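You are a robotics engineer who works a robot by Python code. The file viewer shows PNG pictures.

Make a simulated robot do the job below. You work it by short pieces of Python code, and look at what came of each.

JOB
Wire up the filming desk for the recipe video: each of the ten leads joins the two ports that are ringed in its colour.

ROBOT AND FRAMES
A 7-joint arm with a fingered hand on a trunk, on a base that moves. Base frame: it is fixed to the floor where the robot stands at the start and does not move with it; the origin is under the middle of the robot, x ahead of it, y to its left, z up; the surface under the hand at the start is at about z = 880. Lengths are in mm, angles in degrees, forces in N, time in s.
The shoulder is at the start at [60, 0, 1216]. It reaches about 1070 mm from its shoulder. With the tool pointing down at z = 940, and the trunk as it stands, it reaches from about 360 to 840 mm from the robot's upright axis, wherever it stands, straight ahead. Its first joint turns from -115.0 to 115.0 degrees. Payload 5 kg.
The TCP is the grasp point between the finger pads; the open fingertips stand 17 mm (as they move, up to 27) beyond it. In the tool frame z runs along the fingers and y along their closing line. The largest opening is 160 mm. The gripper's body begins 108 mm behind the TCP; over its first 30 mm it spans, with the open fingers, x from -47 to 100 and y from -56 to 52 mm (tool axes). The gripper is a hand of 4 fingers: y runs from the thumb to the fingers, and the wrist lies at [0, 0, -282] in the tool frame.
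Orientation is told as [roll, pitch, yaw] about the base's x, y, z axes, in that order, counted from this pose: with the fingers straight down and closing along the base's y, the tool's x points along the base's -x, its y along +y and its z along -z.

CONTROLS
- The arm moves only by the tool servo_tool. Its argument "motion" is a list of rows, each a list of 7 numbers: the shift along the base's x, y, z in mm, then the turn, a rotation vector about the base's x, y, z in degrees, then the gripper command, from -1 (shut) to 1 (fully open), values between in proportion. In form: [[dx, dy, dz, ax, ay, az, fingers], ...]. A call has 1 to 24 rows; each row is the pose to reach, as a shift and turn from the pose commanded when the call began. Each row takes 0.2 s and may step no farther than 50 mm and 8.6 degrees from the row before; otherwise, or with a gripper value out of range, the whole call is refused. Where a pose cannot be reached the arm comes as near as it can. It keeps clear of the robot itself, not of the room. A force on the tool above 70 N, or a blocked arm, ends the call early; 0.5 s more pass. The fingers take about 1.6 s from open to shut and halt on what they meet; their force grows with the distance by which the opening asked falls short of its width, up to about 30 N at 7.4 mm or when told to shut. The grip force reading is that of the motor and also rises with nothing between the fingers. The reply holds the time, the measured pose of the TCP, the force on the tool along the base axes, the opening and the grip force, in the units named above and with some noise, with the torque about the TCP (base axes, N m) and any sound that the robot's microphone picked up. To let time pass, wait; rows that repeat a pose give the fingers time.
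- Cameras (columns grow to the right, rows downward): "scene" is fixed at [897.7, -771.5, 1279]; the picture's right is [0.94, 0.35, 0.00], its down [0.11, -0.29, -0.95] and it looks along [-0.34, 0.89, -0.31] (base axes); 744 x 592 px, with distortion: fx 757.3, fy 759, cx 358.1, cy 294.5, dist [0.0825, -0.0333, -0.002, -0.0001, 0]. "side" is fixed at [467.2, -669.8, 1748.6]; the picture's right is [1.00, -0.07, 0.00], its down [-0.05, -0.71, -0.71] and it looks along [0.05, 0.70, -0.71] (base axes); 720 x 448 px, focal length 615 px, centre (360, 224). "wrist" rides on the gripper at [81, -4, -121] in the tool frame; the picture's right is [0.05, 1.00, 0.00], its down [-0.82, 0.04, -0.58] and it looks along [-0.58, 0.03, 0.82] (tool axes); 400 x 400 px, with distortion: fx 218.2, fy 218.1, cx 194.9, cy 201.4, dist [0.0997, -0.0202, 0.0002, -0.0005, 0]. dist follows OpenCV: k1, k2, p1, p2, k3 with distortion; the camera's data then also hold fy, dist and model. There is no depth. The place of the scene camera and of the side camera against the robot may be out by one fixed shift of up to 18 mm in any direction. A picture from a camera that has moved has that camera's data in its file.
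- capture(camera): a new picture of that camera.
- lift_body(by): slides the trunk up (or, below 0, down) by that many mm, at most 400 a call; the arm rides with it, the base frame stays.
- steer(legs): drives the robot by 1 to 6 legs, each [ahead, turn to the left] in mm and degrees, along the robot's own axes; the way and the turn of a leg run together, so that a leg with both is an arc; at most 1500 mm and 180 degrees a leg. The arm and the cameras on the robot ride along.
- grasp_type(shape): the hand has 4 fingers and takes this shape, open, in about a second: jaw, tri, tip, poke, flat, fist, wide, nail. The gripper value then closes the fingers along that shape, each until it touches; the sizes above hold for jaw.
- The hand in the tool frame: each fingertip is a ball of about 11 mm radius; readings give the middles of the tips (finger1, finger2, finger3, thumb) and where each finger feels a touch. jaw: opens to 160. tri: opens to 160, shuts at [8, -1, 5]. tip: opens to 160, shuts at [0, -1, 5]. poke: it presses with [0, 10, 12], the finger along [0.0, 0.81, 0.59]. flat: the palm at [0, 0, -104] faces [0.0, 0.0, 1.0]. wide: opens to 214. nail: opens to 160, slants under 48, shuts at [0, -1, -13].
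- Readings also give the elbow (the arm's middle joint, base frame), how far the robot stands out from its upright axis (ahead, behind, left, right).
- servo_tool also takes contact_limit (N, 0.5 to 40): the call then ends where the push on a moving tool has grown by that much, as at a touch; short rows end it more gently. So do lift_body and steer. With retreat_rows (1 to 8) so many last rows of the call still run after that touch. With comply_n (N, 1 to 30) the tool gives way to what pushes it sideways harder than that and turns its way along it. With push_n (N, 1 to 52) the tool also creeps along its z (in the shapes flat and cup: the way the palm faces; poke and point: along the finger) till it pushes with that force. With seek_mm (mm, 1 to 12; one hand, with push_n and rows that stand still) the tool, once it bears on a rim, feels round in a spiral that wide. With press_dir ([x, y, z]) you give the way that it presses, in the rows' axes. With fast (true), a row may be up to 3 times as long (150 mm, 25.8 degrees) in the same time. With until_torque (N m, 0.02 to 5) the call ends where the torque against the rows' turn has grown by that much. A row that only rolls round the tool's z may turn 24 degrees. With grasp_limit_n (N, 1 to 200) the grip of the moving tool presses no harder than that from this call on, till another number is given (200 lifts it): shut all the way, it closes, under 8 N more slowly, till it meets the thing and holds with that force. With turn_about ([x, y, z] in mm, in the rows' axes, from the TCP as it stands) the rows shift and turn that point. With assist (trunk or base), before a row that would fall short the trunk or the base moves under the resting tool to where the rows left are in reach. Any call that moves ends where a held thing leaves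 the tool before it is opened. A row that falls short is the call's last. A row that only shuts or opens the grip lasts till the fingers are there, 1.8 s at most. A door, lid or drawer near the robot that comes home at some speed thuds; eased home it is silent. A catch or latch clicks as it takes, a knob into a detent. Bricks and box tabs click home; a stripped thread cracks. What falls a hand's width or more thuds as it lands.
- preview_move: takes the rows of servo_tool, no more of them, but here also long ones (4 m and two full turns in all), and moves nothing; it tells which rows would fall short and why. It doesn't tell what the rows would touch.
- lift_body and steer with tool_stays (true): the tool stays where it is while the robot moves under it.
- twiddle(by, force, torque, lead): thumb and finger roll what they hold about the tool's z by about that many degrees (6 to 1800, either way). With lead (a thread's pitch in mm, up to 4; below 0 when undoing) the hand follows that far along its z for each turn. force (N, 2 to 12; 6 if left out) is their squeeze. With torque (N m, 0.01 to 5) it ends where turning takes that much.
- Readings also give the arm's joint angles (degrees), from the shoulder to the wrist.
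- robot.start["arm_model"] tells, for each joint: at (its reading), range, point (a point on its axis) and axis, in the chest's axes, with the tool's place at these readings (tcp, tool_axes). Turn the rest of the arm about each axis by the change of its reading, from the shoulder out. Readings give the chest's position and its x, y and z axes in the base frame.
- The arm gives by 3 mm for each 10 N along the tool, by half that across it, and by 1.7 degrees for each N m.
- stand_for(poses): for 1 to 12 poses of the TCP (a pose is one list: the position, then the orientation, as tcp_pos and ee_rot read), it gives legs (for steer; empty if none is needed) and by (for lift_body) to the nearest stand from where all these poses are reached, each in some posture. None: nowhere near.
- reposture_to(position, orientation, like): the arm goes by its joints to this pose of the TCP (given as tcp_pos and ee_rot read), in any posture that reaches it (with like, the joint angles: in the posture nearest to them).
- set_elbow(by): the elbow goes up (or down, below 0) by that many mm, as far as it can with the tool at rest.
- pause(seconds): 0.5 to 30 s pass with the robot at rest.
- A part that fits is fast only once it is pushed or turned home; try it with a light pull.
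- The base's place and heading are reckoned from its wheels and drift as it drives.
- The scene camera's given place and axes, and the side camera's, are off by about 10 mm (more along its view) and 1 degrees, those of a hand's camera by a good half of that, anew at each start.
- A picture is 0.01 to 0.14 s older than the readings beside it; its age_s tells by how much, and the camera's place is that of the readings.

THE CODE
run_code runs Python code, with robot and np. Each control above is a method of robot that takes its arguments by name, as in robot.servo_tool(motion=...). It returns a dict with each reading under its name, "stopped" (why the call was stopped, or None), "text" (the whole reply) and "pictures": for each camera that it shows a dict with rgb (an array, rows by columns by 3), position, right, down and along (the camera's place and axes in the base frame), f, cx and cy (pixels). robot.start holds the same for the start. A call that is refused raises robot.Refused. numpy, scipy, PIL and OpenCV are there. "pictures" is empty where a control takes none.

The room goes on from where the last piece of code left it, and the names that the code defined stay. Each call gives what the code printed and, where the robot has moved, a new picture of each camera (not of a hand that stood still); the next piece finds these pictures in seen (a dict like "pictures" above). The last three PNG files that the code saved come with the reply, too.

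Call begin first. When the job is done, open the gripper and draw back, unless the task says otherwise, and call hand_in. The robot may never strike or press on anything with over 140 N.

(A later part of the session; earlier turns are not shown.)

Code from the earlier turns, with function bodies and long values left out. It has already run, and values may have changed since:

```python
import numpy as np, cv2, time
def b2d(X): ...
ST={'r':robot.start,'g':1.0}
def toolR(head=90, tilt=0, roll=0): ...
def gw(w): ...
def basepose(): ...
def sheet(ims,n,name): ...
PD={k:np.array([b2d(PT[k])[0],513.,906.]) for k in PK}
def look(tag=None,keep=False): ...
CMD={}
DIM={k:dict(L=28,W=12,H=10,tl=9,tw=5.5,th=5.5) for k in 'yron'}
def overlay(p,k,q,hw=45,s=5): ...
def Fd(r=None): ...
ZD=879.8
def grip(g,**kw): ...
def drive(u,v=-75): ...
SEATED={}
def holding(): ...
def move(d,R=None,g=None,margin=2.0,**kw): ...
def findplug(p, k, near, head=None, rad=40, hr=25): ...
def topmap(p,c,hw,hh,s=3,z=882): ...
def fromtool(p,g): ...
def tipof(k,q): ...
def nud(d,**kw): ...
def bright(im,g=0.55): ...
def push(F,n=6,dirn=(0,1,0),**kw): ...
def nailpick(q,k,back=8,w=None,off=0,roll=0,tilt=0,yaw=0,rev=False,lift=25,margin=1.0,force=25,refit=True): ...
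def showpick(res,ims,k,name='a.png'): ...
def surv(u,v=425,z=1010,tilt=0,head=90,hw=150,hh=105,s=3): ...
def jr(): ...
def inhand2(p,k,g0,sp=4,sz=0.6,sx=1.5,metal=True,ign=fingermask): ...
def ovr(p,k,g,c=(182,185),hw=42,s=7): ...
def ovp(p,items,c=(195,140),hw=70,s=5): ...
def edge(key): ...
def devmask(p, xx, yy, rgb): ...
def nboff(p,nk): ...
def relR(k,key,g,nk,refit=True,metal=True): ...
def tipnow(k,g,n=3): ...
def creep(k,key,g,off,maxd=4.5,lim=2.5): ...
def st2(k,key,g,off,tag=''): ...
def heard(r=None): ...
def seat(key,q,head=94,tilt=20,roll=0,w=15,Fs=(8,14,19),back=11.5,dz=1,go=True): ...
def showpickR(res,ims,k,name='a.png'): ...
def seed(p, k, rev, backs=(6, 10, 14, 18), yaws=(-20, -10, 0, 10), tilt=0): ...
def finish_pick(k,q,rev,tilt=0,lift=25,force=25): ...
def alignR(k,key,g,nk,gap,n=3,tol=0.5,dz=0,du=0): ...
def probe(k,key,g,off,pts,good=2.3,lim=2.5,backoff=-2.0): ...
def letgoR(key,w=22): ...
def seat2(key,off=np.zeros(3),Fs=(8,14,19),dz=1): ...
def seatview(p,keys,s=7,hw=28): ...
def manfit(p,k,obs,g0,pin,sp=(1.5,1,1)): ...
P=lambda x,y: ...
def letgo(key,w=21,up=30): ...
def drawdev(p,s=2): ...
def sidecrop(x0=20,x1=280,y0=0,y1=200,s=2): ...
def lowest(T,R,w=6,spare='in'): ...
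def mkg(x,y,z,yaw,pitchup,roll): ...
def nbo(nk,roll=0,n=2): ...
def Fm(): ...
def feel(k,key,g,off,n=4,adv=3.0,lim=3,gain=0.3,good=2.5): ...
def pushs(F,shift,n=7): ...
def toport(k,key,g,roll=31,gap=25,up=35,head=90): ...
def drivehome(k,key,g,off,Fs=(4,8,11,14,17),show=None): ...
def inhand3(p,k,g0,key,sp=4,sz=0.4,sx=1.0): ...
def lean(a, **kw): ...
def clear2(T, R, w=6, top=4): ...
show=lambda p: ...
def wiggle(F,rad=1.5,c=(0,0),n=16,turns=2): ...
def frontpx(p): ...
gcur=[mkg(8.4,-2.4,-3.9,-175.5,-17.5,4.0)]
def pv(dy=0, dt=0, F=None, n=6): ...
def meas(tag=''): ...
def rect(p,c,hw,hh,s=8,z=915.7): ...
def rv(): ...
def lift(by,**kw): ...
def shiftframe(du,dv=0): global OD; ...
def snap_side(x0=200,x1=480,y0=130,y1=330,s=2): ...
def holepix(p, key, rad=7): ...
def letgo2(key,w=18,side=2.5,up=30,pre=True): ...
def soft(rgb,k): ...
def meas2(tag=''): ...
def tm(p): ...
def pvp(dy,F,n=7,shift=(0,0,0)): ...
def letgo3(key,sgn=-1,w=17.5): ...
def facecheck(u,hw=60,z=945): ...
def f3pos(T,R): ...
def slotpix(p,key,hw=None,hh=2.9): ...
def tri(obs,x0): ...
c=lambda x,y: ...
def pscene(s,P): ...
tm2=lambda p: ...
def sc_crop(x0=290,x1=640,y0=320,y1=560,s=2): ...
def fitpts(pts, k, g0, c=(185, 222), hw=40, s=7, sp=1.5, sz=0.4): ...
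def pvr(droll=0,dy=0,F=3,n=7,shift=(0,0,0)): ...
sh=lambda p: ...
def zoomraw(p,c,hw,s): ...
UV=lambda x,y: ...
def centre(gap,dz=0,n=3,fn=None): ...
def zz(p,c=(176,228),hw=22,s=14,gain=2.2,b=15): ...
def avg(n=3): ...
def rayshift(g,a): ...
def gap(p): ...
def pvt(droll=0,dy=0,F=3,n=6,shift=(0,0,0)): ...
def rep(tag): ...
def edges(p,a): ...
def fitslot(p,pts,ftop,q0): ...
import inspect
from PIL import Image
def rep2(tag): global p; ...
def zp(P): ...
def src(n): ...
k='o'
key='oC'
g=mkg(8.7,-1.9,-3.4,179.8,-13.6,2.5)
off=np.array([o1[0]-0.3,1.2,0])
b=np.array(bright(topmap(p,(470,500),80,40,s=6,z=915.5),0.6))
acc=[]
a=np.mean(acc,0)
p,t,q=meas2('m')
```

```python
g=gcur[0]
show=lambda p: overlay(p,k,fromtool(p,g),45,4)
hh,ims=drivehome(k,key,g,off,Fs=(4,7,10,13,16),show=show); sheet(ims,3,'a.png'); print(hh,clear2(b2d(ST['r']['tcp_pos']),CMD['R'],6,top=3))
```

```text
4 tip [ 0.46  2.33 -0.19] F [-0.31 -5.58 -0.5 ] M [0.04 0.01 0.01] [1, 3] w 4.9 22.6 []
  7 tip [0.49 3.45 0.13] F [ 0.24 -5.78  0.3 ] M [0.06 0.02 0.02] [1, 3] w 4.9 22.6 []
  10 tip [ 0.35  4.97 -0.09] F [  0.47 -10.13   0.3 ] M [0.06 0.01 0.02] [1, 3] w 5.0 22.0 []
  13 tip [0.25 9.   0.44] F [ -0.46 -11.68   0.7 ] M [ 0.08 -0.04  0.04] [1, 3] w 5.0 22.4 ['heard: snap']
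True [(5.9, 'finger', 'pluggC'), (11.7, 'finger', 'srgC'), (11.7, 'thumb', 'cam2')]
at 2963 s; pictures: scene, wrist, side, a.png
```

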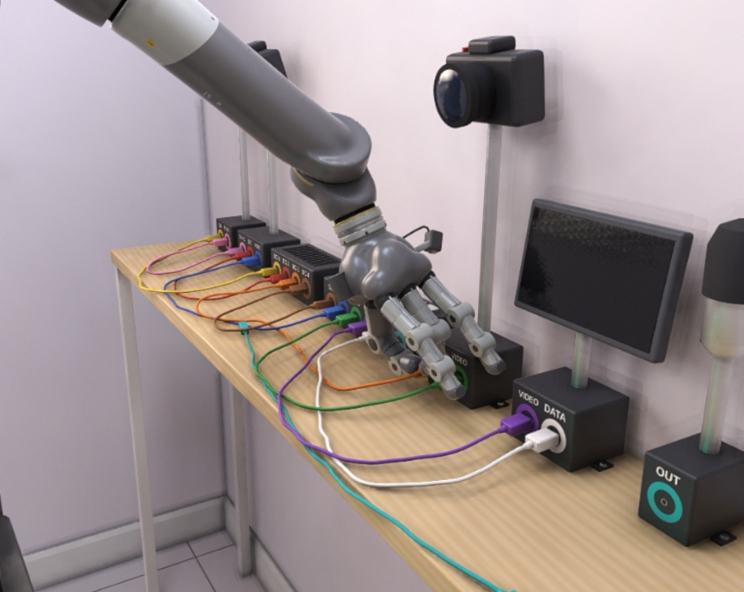

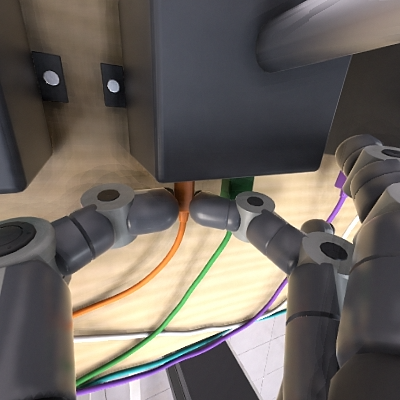

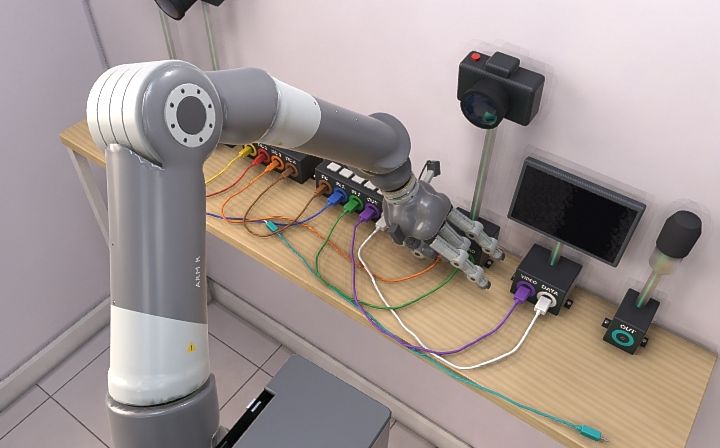

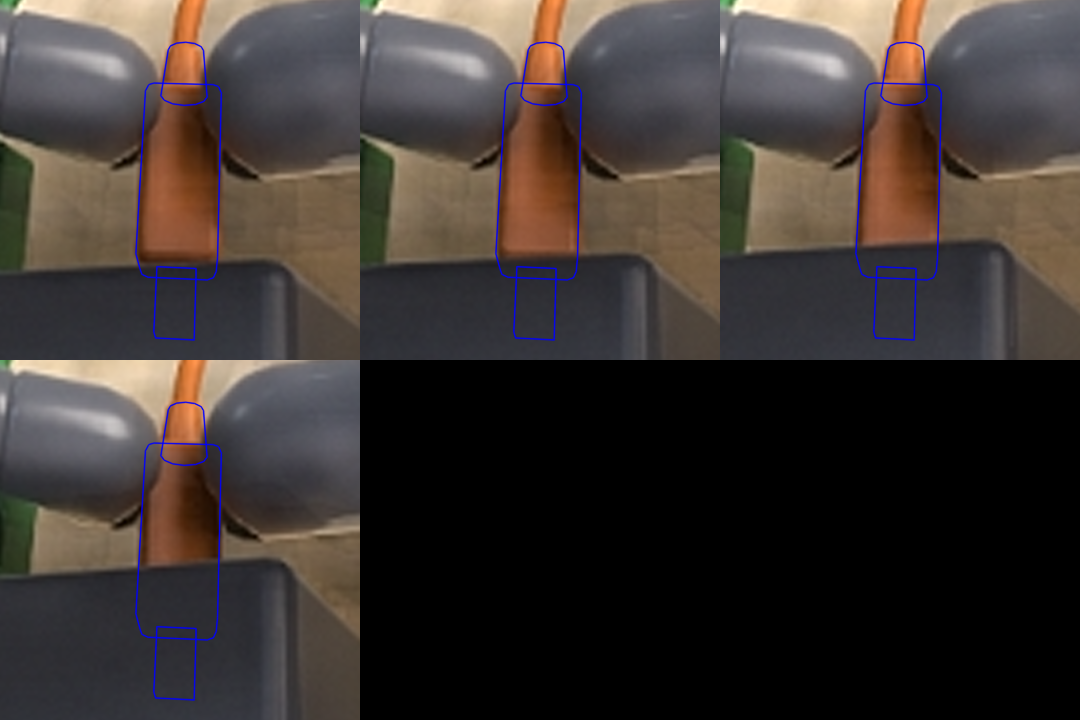

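```python
letgo2(key,w=20,side=0.5,up=35)
move([455,430,975],toolR(-90,-8,5)); a=facecheck(470); Image.fromarray(a).save('a.png'); print(len(SEATED))
```

```text
eased [-0.26 -2.04  2.2 ]
None [-0.81 -0.28 -0.2 ] 20.0 []
[ 0.22  0.83 -0.4 ] None
[ 0.32 -0.39 -0.2 ] []
18
at 2970 s; pictures: scene, wrist, side, a.png
```

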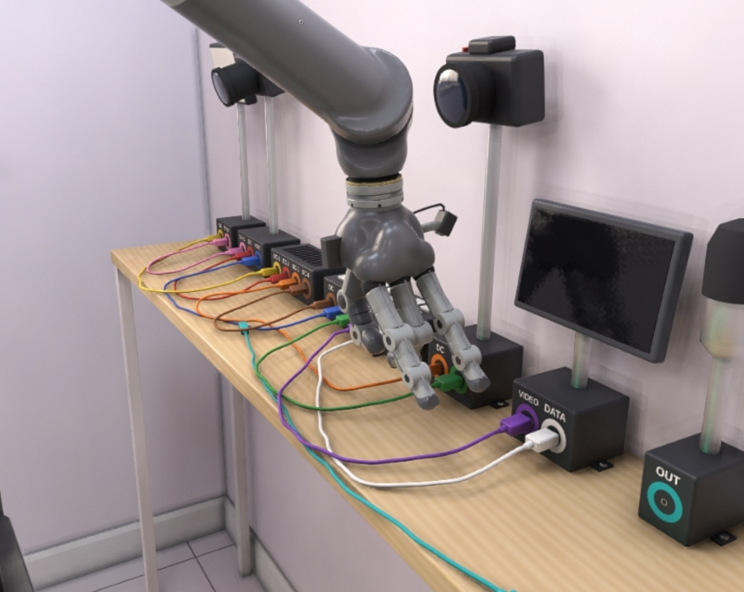

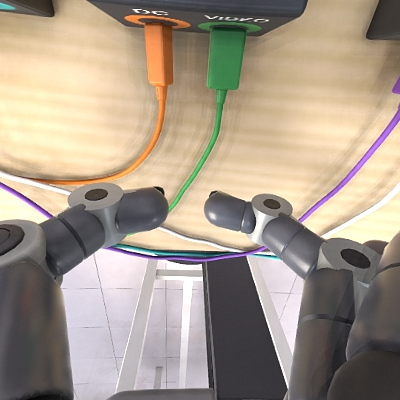

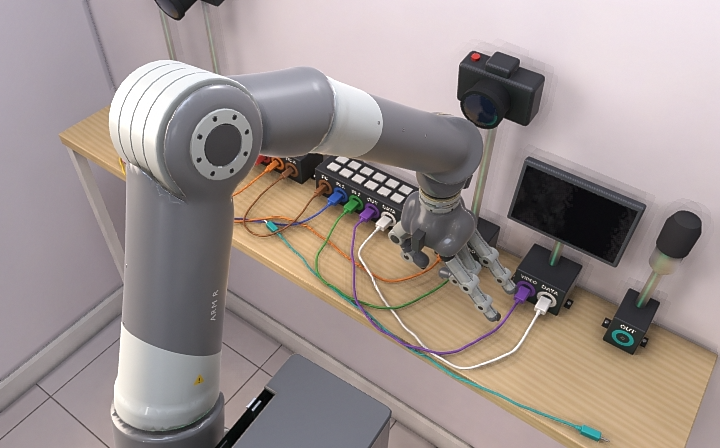

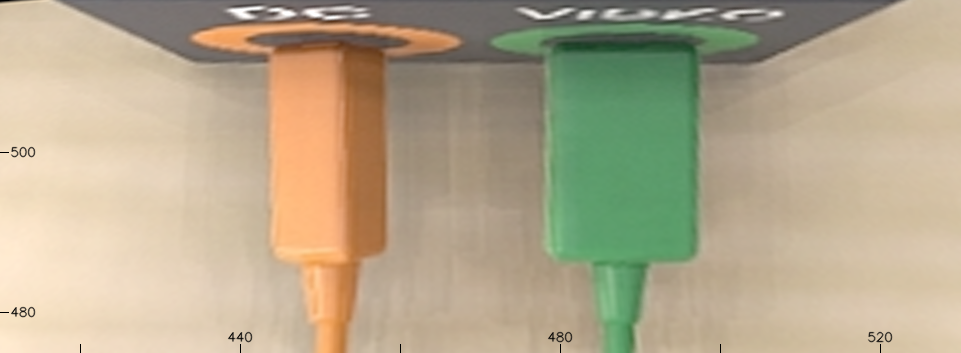

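```python
move([460,400,1000],toolR(-90,0,0)); move([440,395,1005],toolR(0,0,0)); move([420,385,1060],toolR(90,0,0)); grip(1.0,grasp_limit_n=200)
P={}
for u in (200,380,540):
    move([u,360,1070],toolR(90,-12,0)); P[u]=look()
ims=[np.array(topmap(P[u],(u,405),120,125,s=2.6)) for u in P]
sheet(ims,3,'a.png')
```

```text
at 2984 s; pictures: scene, wrist, side, a.png
```

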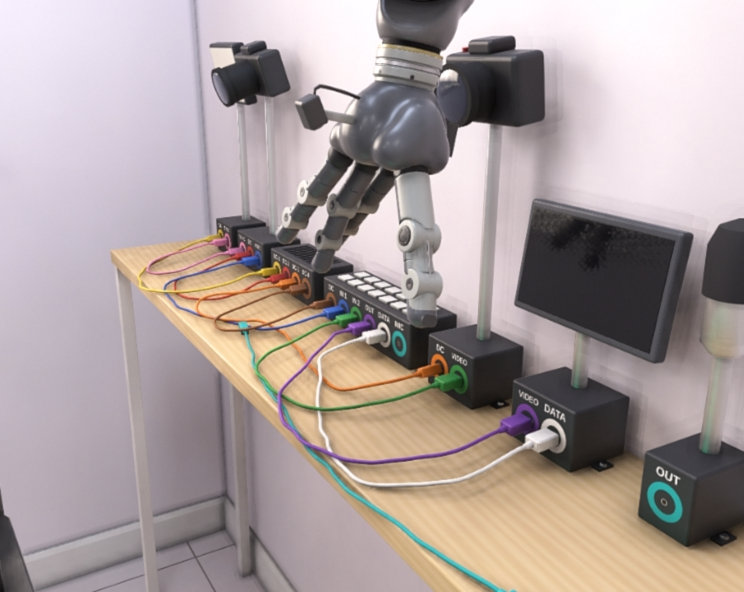

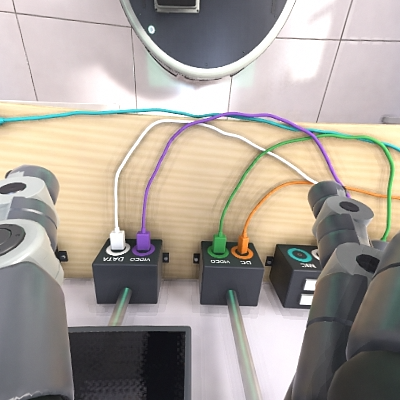

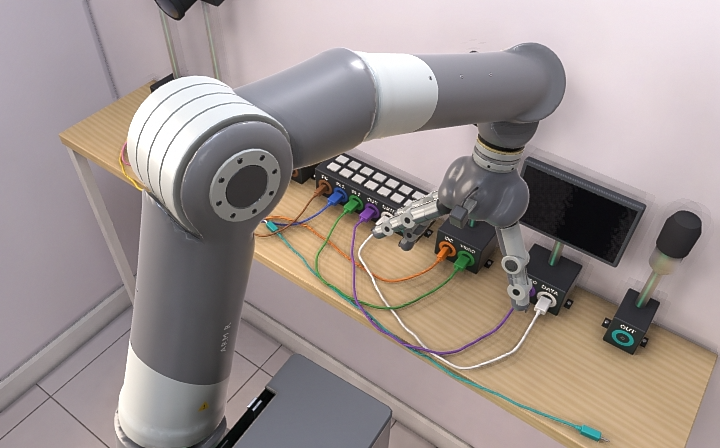

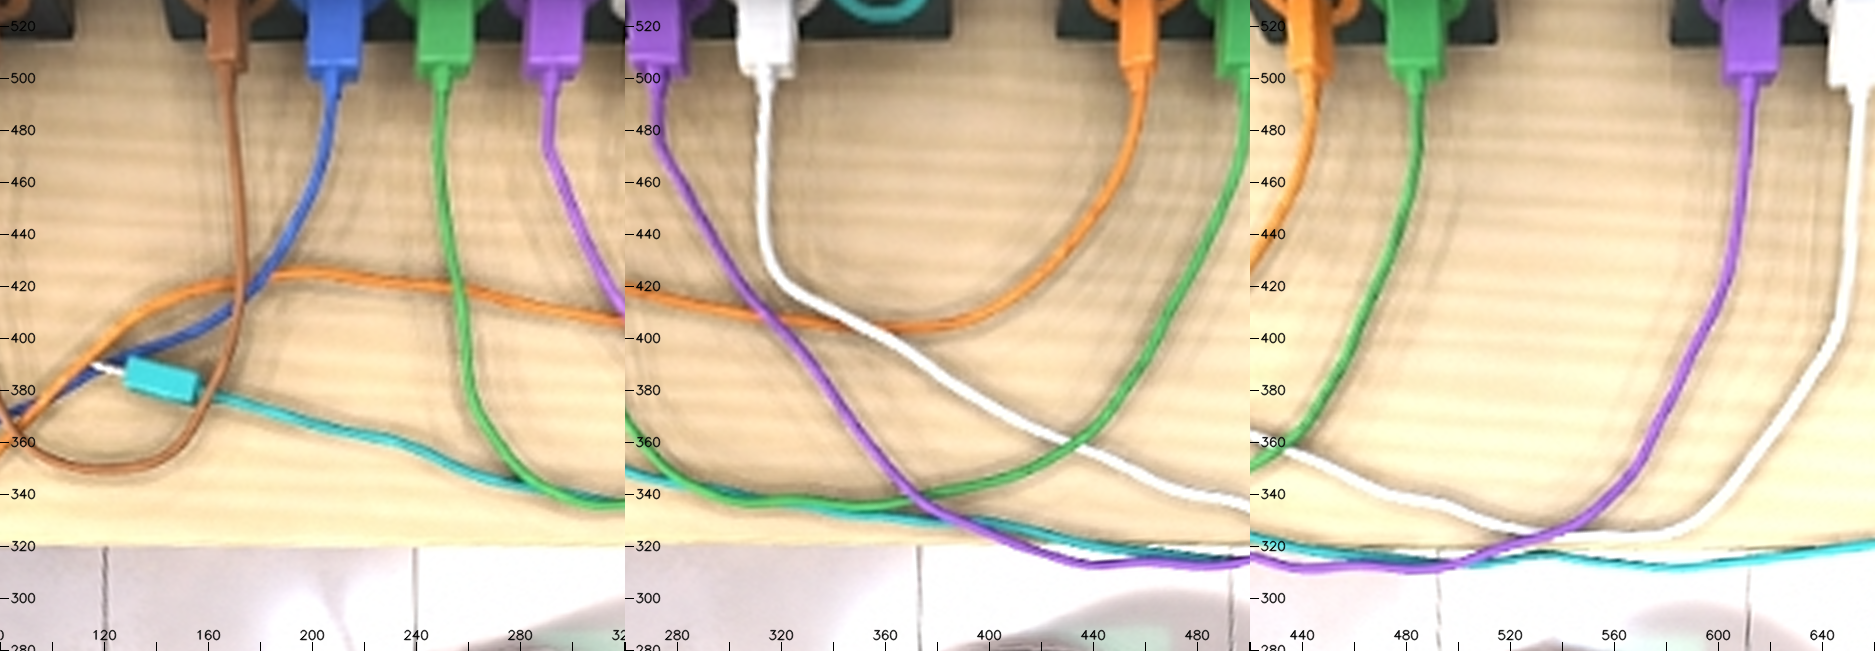

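```python
move([530,385,1010],toolR(90,0,0)); drive(800); p,im=surv(760,v=400); Image.fromarray(np.array(topmap(p,(760,405),150,125,s=3))).save('a.png'); print(basepose())
k='t'; qt,e,sc=findplug(p,'t',(795,343),7,rad=15,hr=15); print(qt,e,sc,DIM['t'])
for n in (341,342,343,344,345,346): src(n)
```

```text
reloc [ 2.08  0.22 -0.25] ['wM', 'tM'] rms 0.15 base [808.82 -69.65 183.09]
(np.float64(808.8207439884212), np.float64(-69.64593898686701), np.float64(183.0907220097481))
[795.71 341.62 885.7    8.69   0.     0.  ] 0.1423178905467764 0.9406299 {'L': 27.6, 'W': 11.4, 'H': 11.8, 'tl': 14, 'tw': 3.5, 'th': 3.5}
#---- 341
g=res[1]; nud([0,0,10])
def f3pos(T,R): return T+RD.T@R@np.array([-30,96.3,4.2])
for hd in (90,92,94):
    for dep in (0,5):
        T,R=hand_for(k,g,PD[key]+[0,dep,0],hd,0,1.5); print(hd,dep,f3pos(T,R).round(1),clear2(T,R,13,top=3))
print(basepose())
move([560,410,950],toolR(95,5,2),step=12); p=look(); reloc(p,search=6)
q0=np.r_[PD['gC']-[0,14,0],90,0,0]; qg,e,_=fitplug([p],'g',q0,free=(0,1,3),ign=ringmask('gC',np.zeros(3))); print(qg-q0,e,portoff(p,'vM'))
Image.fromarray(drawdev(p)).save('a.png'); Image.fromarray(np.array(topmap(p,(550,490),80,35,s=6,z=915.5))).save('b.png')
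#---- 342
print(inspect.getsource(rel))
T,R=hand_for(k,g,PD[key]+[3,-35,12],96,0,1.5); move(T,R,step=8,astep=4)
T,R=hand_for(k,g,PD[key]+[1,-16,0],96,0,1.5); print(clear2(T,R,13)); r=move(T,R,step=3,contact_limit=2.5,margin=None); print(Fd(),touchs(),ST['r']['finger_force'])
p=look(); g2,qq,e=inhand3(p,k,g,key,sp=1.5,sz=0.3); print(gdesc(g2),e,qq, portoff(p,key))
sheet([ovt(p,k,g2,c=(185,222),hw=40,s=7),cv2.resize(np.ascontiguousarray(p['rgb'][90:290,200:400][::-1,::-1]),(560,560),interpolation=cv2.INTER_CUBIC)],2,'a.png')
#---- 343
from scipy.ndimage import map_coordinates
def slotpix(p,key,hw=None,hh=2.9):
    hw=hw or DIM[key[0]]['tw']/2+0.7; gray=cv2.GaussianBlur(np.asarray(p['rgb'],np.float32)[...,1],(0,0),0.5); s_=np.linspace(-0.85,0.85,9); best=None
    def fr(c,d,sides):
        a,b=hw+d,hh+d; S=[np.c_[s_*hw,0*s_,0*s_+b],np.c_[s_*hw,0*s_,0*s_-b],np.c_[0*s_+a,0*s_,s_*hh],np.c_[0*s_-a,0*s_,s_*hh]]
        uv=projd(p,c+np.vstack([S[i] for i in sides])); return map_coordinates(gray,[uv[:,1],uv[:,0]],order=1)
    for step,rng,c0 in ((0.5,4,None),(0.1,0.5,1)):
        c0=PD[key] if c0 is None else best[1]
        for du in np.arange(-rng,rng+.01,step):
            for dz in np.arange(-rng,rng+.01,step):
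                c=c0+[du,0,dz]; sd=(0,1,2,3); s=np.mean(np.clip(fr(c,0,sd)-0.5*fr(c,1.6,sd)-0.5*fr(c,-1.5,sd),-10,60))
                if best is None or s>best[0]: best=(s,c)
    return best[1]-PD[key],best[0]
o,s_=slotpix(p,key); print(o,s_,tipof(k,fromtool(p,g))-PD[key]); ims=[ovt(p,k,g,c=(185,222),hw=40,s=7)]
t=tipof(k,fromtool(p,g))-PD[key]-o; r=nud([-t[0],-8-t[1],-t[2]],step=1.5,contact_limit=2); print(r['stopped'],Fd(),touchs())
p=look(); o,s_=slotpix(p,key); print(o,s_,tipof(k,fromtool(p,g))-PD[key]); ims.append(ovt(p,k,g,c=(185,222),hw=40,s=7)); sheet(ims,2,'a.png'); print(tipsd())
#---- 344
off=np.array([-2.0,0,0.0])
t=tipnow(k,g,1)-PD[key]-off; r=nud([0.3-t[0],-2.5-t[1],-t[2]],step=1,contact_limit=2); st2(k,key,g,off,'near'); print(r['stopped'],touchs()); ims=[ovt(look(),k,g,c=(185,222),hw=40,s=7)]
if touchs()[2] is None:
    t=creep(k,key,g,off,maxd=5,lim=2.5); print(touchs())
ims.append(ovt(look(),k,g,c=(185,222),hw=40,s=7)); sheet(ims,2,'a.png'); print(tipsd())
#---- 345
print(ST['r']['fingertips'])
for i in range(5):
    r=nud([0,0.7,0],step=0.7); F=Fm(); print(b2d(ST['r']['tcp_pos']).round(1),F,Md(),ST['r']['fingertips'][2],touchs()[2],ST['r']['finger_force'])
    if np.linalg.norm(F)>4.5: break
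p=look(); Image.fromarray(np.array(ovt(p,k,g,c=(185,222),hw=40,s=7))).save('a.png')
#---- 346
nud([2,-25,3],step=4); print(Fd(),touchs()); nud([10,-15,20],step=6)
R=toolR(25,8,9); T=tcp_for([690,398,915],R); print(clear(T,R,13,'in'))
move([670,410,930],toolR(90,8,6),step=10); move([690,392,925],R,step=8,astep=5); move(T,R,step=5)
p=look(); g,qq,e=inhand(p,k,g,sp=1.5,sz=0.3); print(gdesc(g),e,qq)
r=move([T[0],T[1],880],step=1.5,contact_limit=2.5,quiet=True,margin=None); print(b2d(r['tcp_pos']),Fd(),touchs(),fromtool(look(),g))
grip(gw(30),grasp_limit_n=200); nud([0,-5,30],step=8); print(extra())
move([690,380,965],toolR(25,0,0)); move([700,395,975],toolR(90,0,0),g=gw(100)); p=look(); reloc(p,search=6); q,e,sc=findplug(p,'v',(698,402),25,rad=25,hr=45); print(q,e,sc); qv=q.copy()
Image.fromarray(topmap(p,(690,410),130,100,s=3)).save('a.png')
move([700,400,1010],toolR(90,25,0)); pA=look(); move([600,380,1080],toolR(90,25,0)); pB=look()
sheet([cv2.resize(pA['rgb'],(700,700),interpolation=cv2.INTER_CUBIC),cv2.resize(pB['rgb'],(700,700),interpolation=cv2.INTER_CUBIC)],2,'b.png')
at 2987 s; pictures: scene, wrist, side, a.png
```

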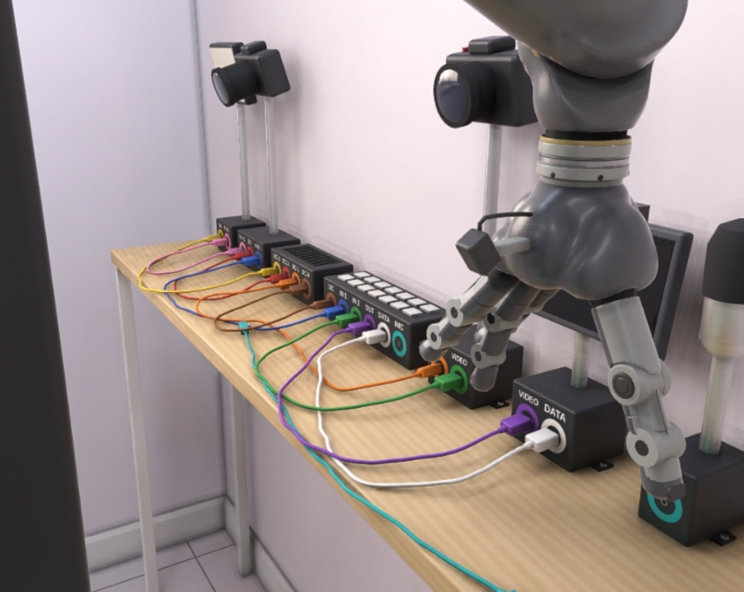

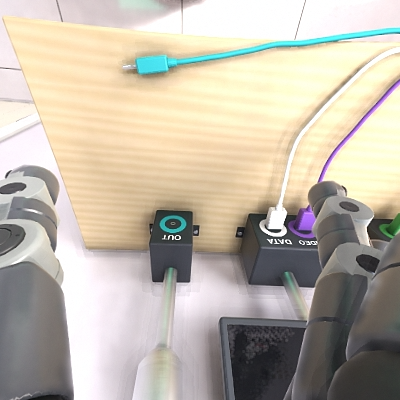

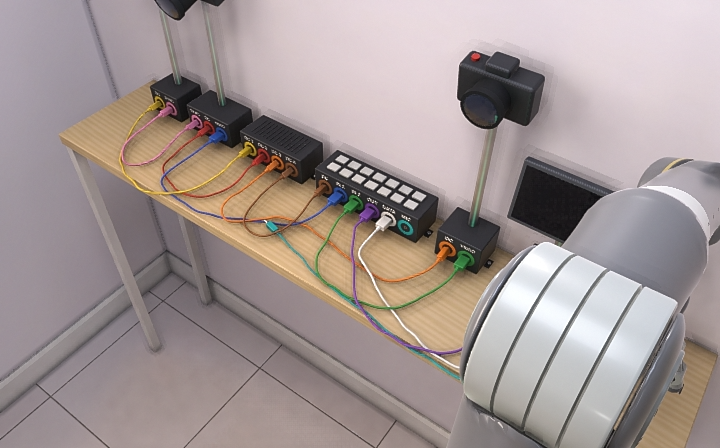

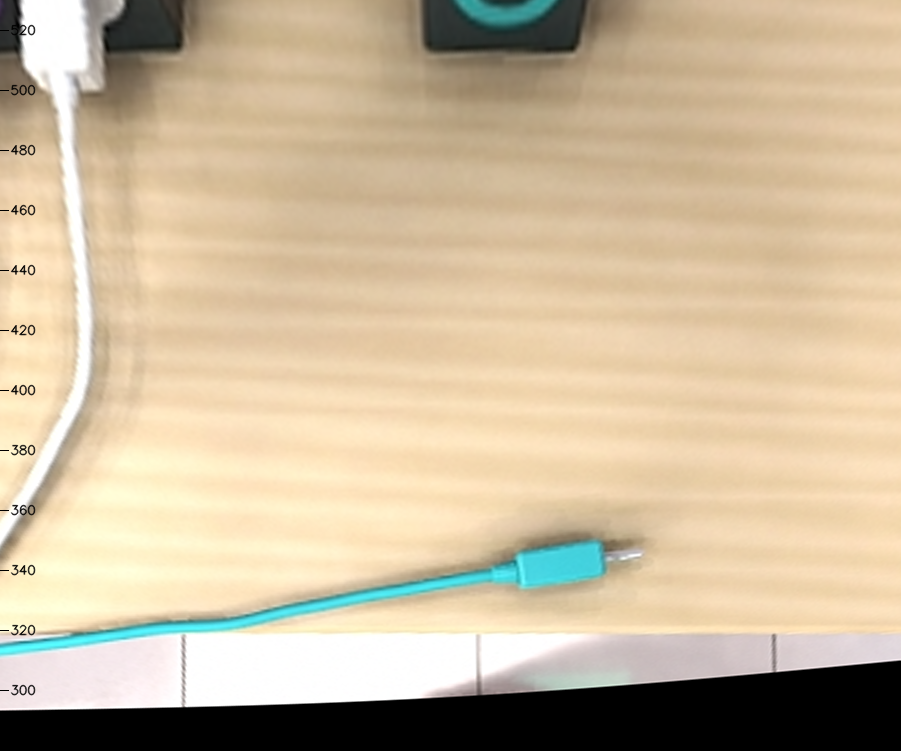

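```python
grip(gw(21.5),grasp_limit_n=200)
move([780,360,985],toolR(45,5,0)); move([787,341,945],toolR(qt[3],12,2.5)); print(jr())
res,ims=nailpick(qt,'t',back=9.5,w=21.5,off=0,roll=2.5,tilt=12,yaw=0,rev=False,force=22,lift=20)
showpick(res,ims,'t')
```

```text
([180.0, -160.0], [67.8, 5.6, -23.1, 126.4, -27.0, 52.9, -11.0])
refit [-1.31  1.86] 0.3 0.12
down [786.69 342.6  879.6 ] F [-0.47 -1.31  5.9 ] tips [13.37 11.72 26.24 12.44] [None, None, None, -18.3]
shut 8.3 19.4 [[32.0, 120.0, -2.4], [0.1, 4.1, -12.6], None, [1.0, -8.9, -13.0]]
on desk: centre(tool) [-9.38 -2.63 -5.6 ] yaw 0.1 pitchup -11.7 roll -2.6 0.17
lifted : centre(tool) [-9.14 -2.52 -4.8 ] yaw -0.4 pitchup -16.1 roll -2.6 0.14 w 6.7 [None, [0.0, 4.4, -11.4], None, [0.3, -7.4, -13.3]]
at 3004 s; pictures: scene, wrist, side, a.png
```

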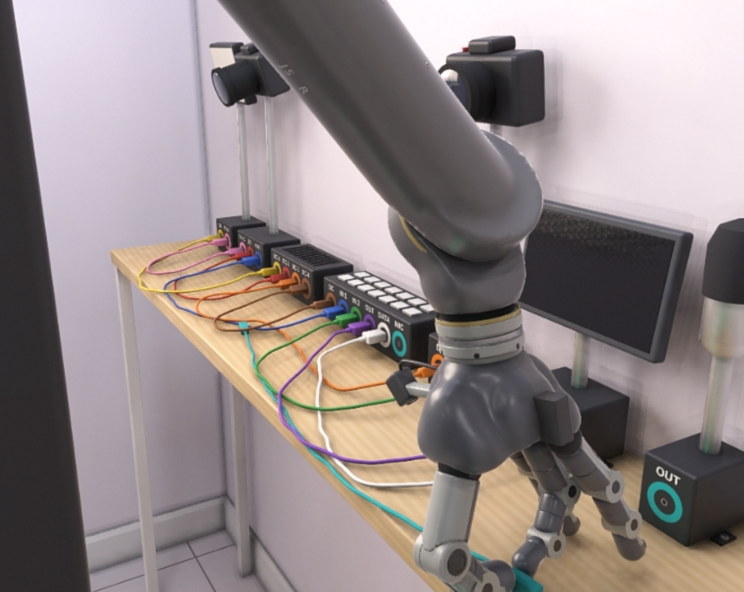

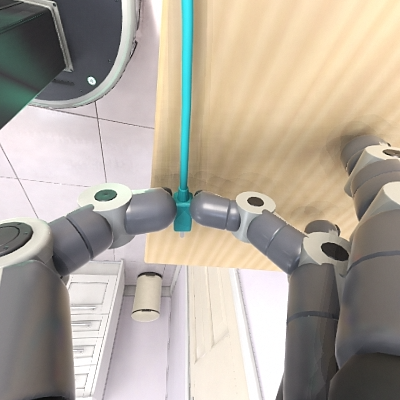

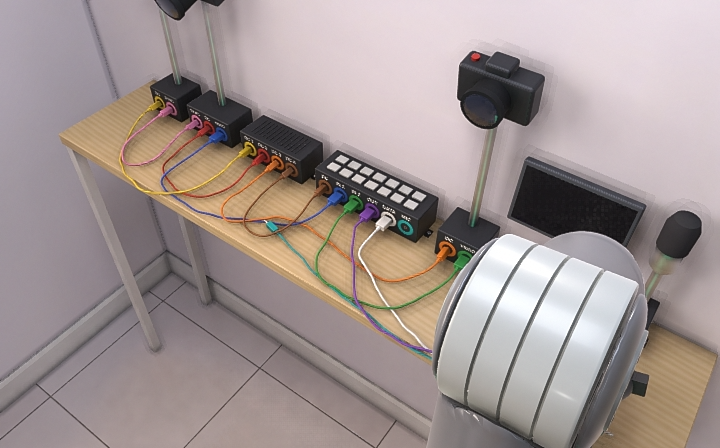

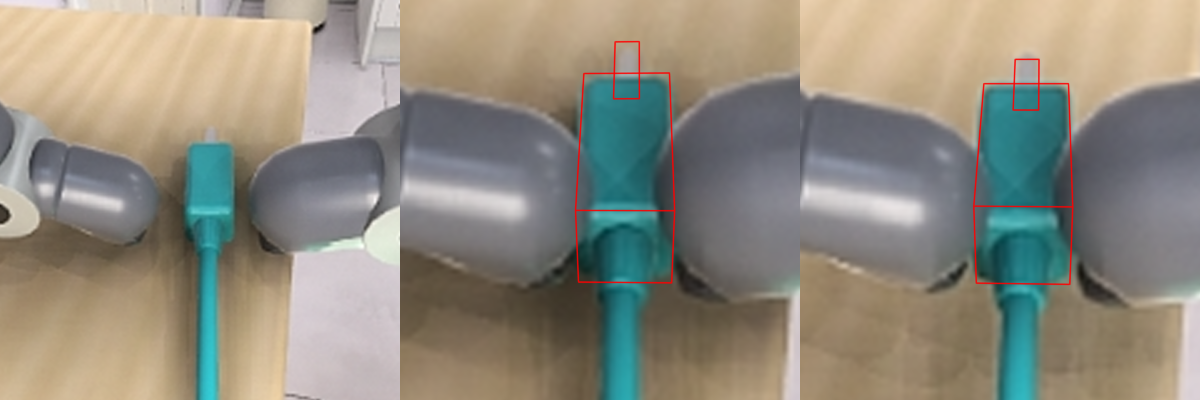

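```python
g=res[1]; R=toolR(5,14,2.5); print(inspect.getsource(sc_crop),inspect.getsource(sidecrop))
ims=[]
for d in ([765,335,935],[725,328,990],[660,322,1095],[610,320,1160]):
    r=move(d,R,step=10,contact_limit=2.5); print(d,Fd(),ST['r']['grip_width'],ST['r']['finger_force'],r['stopped'])
    ims.append(np.asarray(robot.capture(camera='scene')['pictures']['scene']['rgb'])[150:592,150:650])
    if r['stopped'] or not holding(): break
sheet(ims,2,'a.png'); print(jr())
```

```text
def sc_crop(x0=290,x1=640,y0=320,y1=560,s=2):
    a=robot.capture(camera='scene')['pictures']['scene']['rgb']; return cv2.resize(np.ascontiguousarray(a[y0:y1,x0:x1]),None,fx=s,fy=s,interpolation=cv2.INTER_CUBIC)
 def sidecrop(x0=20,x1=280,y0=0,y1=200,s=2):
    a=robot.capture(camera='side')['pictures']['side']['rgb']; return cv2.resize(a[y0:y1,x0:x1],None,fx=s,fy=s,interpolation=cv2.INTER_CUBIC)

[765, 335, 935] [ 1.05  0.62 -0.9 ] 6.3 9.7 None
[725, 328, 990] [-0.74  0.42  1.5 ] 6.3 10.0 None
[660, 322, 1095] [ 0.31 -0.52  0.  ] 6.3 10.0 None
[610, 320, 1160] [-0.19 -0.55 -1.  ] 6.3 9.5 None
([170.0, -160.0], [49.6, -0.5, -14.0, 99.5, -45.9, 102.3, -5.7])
at 3019 s; pictures: scene, wrist, side, a.png
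```

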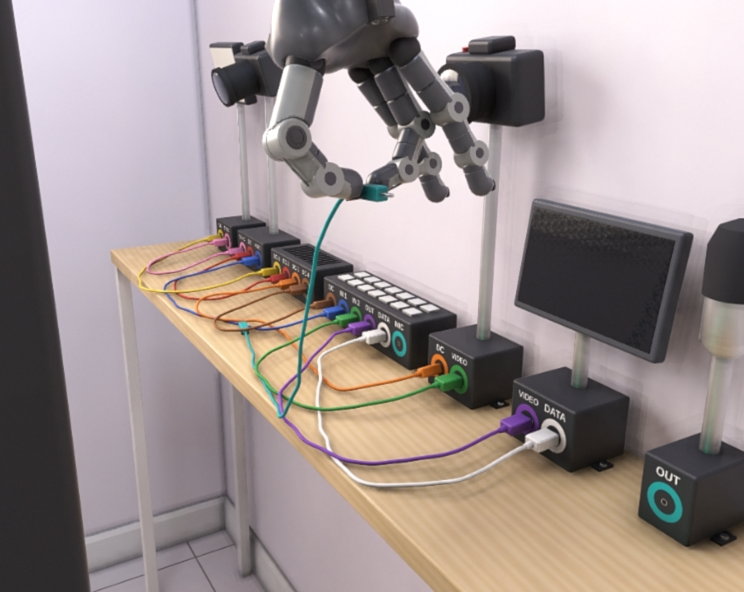

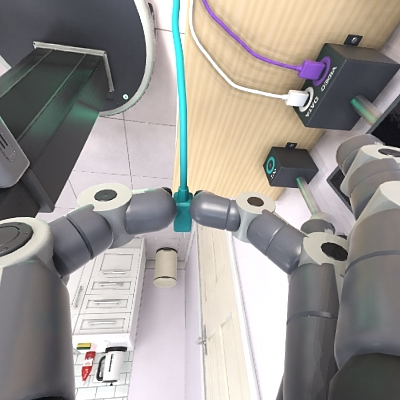

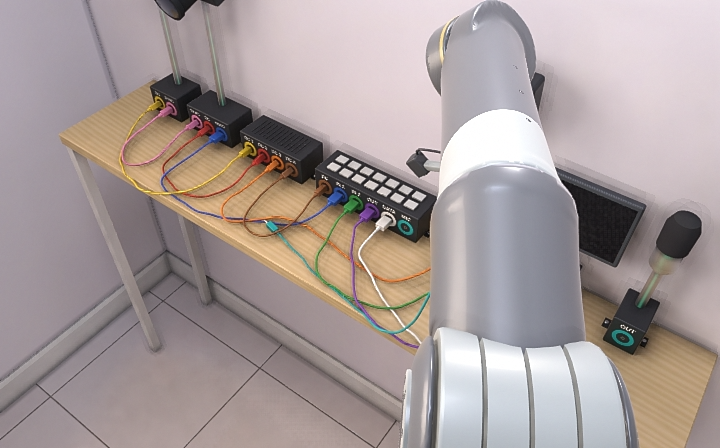

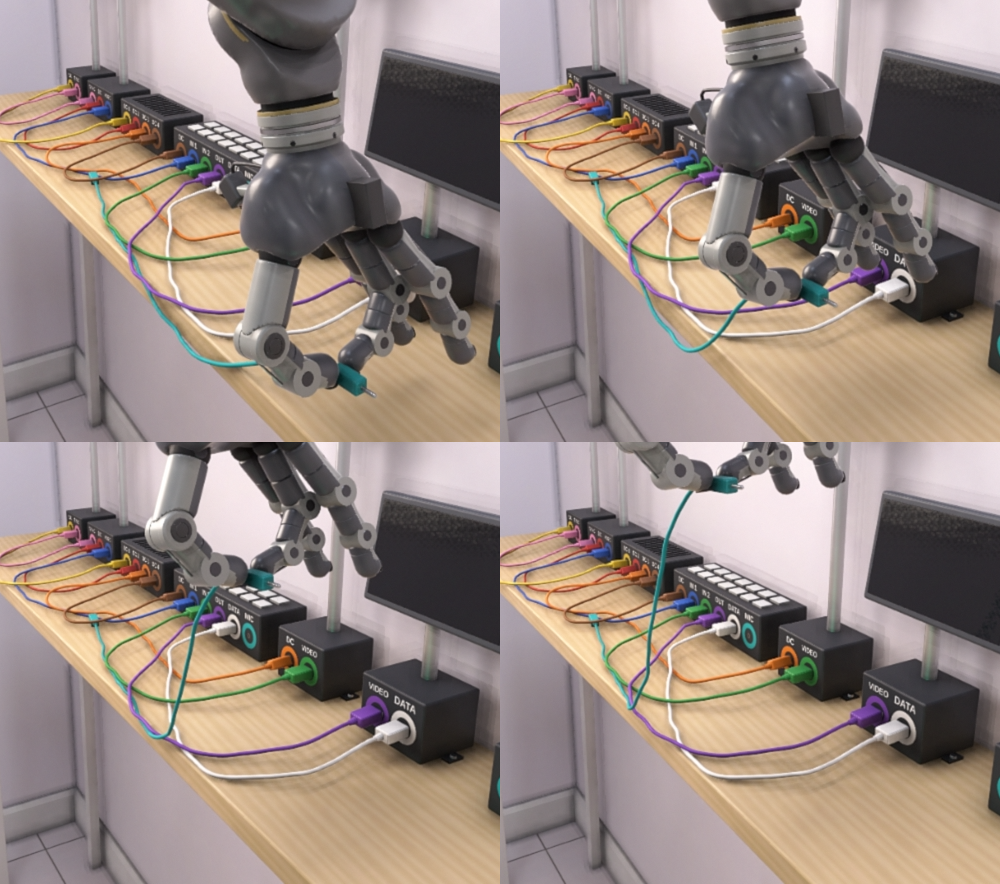

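```python
grip(-1,grasp_limit_n=20); print(ST['r']['grip_width'],ST['r']['finger_force'])
ims=[]
def shot(): ims.append(np.hstack([sc_crop(170,400,260,460,2),sidecrop(200,460,180,380,2)]))
shot()
r=move([545,318,1150],R,step=10,contact_limit=2.5); lift(90,contact_limit=2.5); shot()
r=move([470,320,1235],R,step=10,contact_limit=2.5); lift(90,contact_limit=2.5); shot()
print(Fd(),ST['r']['grip_width'],ST['r']['finger_force'],jr()); sheet(ims,1,'a.png')
```

```text
6.3 9.8
lift [ 546.6  317.7 1237.9] [ 0.14 -0.01  0.  ] None True
lift [ 468.5  321.7 1327.5] [-0.97  0.23  0.  ] None True
[-0.97  0.23  0.  ] 6.3 9.2 (None, [44.6, 12.0, -6.6, 86.4, -45.2, 106.8, 4.1])
at 3039 s; pictures: scene, wrist, side, a.png
```

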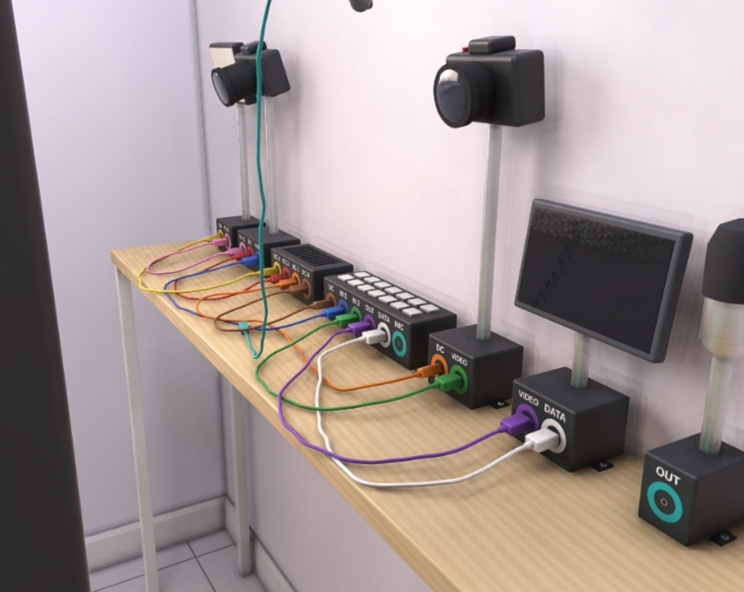

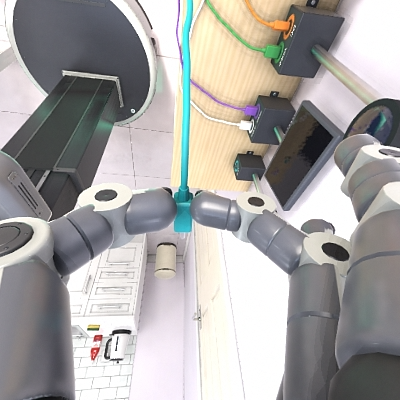

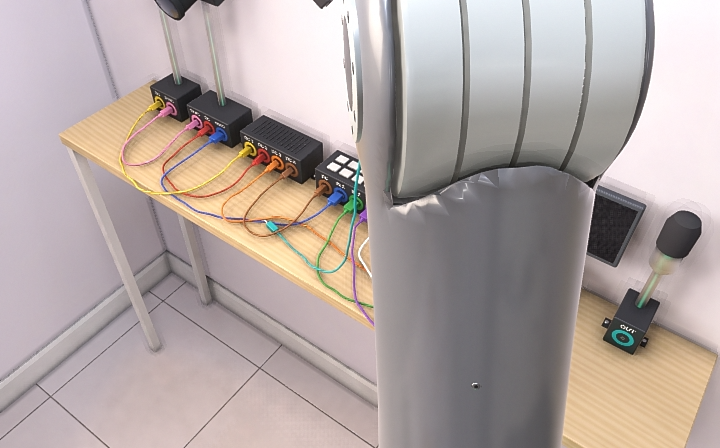

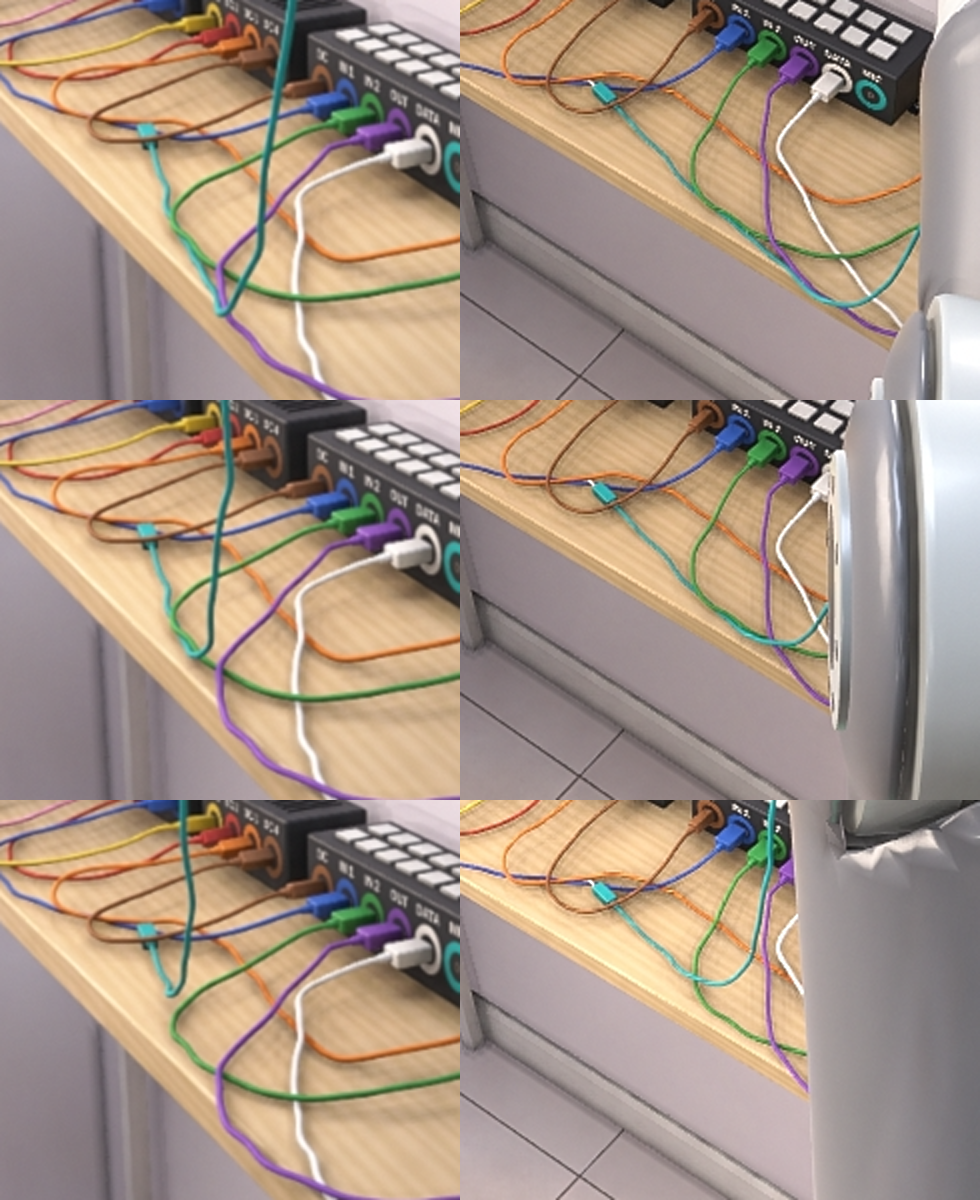

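```python
ims=[]
r=move([410,340,1325],R,step=10,contact_limit=2.5); lift(100,contact_limit=2); shot()
r=move([385,355,1425],R,step=10,contact_limit=2); lift(60,contact_limit=2); shot()
lift(45,contact_limit=2); shot()
print(Fd(),ST['r']['grip_width'],ST['r']['finger_force'],jr()); sheet(ims,1,'a.png')
```

```text
lift [ 407.9  339.4 1422.1] [ 0.44 -0.68 -0.3 ] None True
lift [ 385.3  354.3 1458.1] [ 0.45  0.24 -0.4 ] None True
lift [ 385.4  354.4 1458.1] [-0.08 -0.06  0.2 ] None True
[-0.08 -0.06  0.2 ] 6.3 9.0 (None, [42.5, 25.5, -5.6, 67.7, -48.5, 115.2, 2.2])
at 3053 s; pictures: scene, wrist, side, a.png
```

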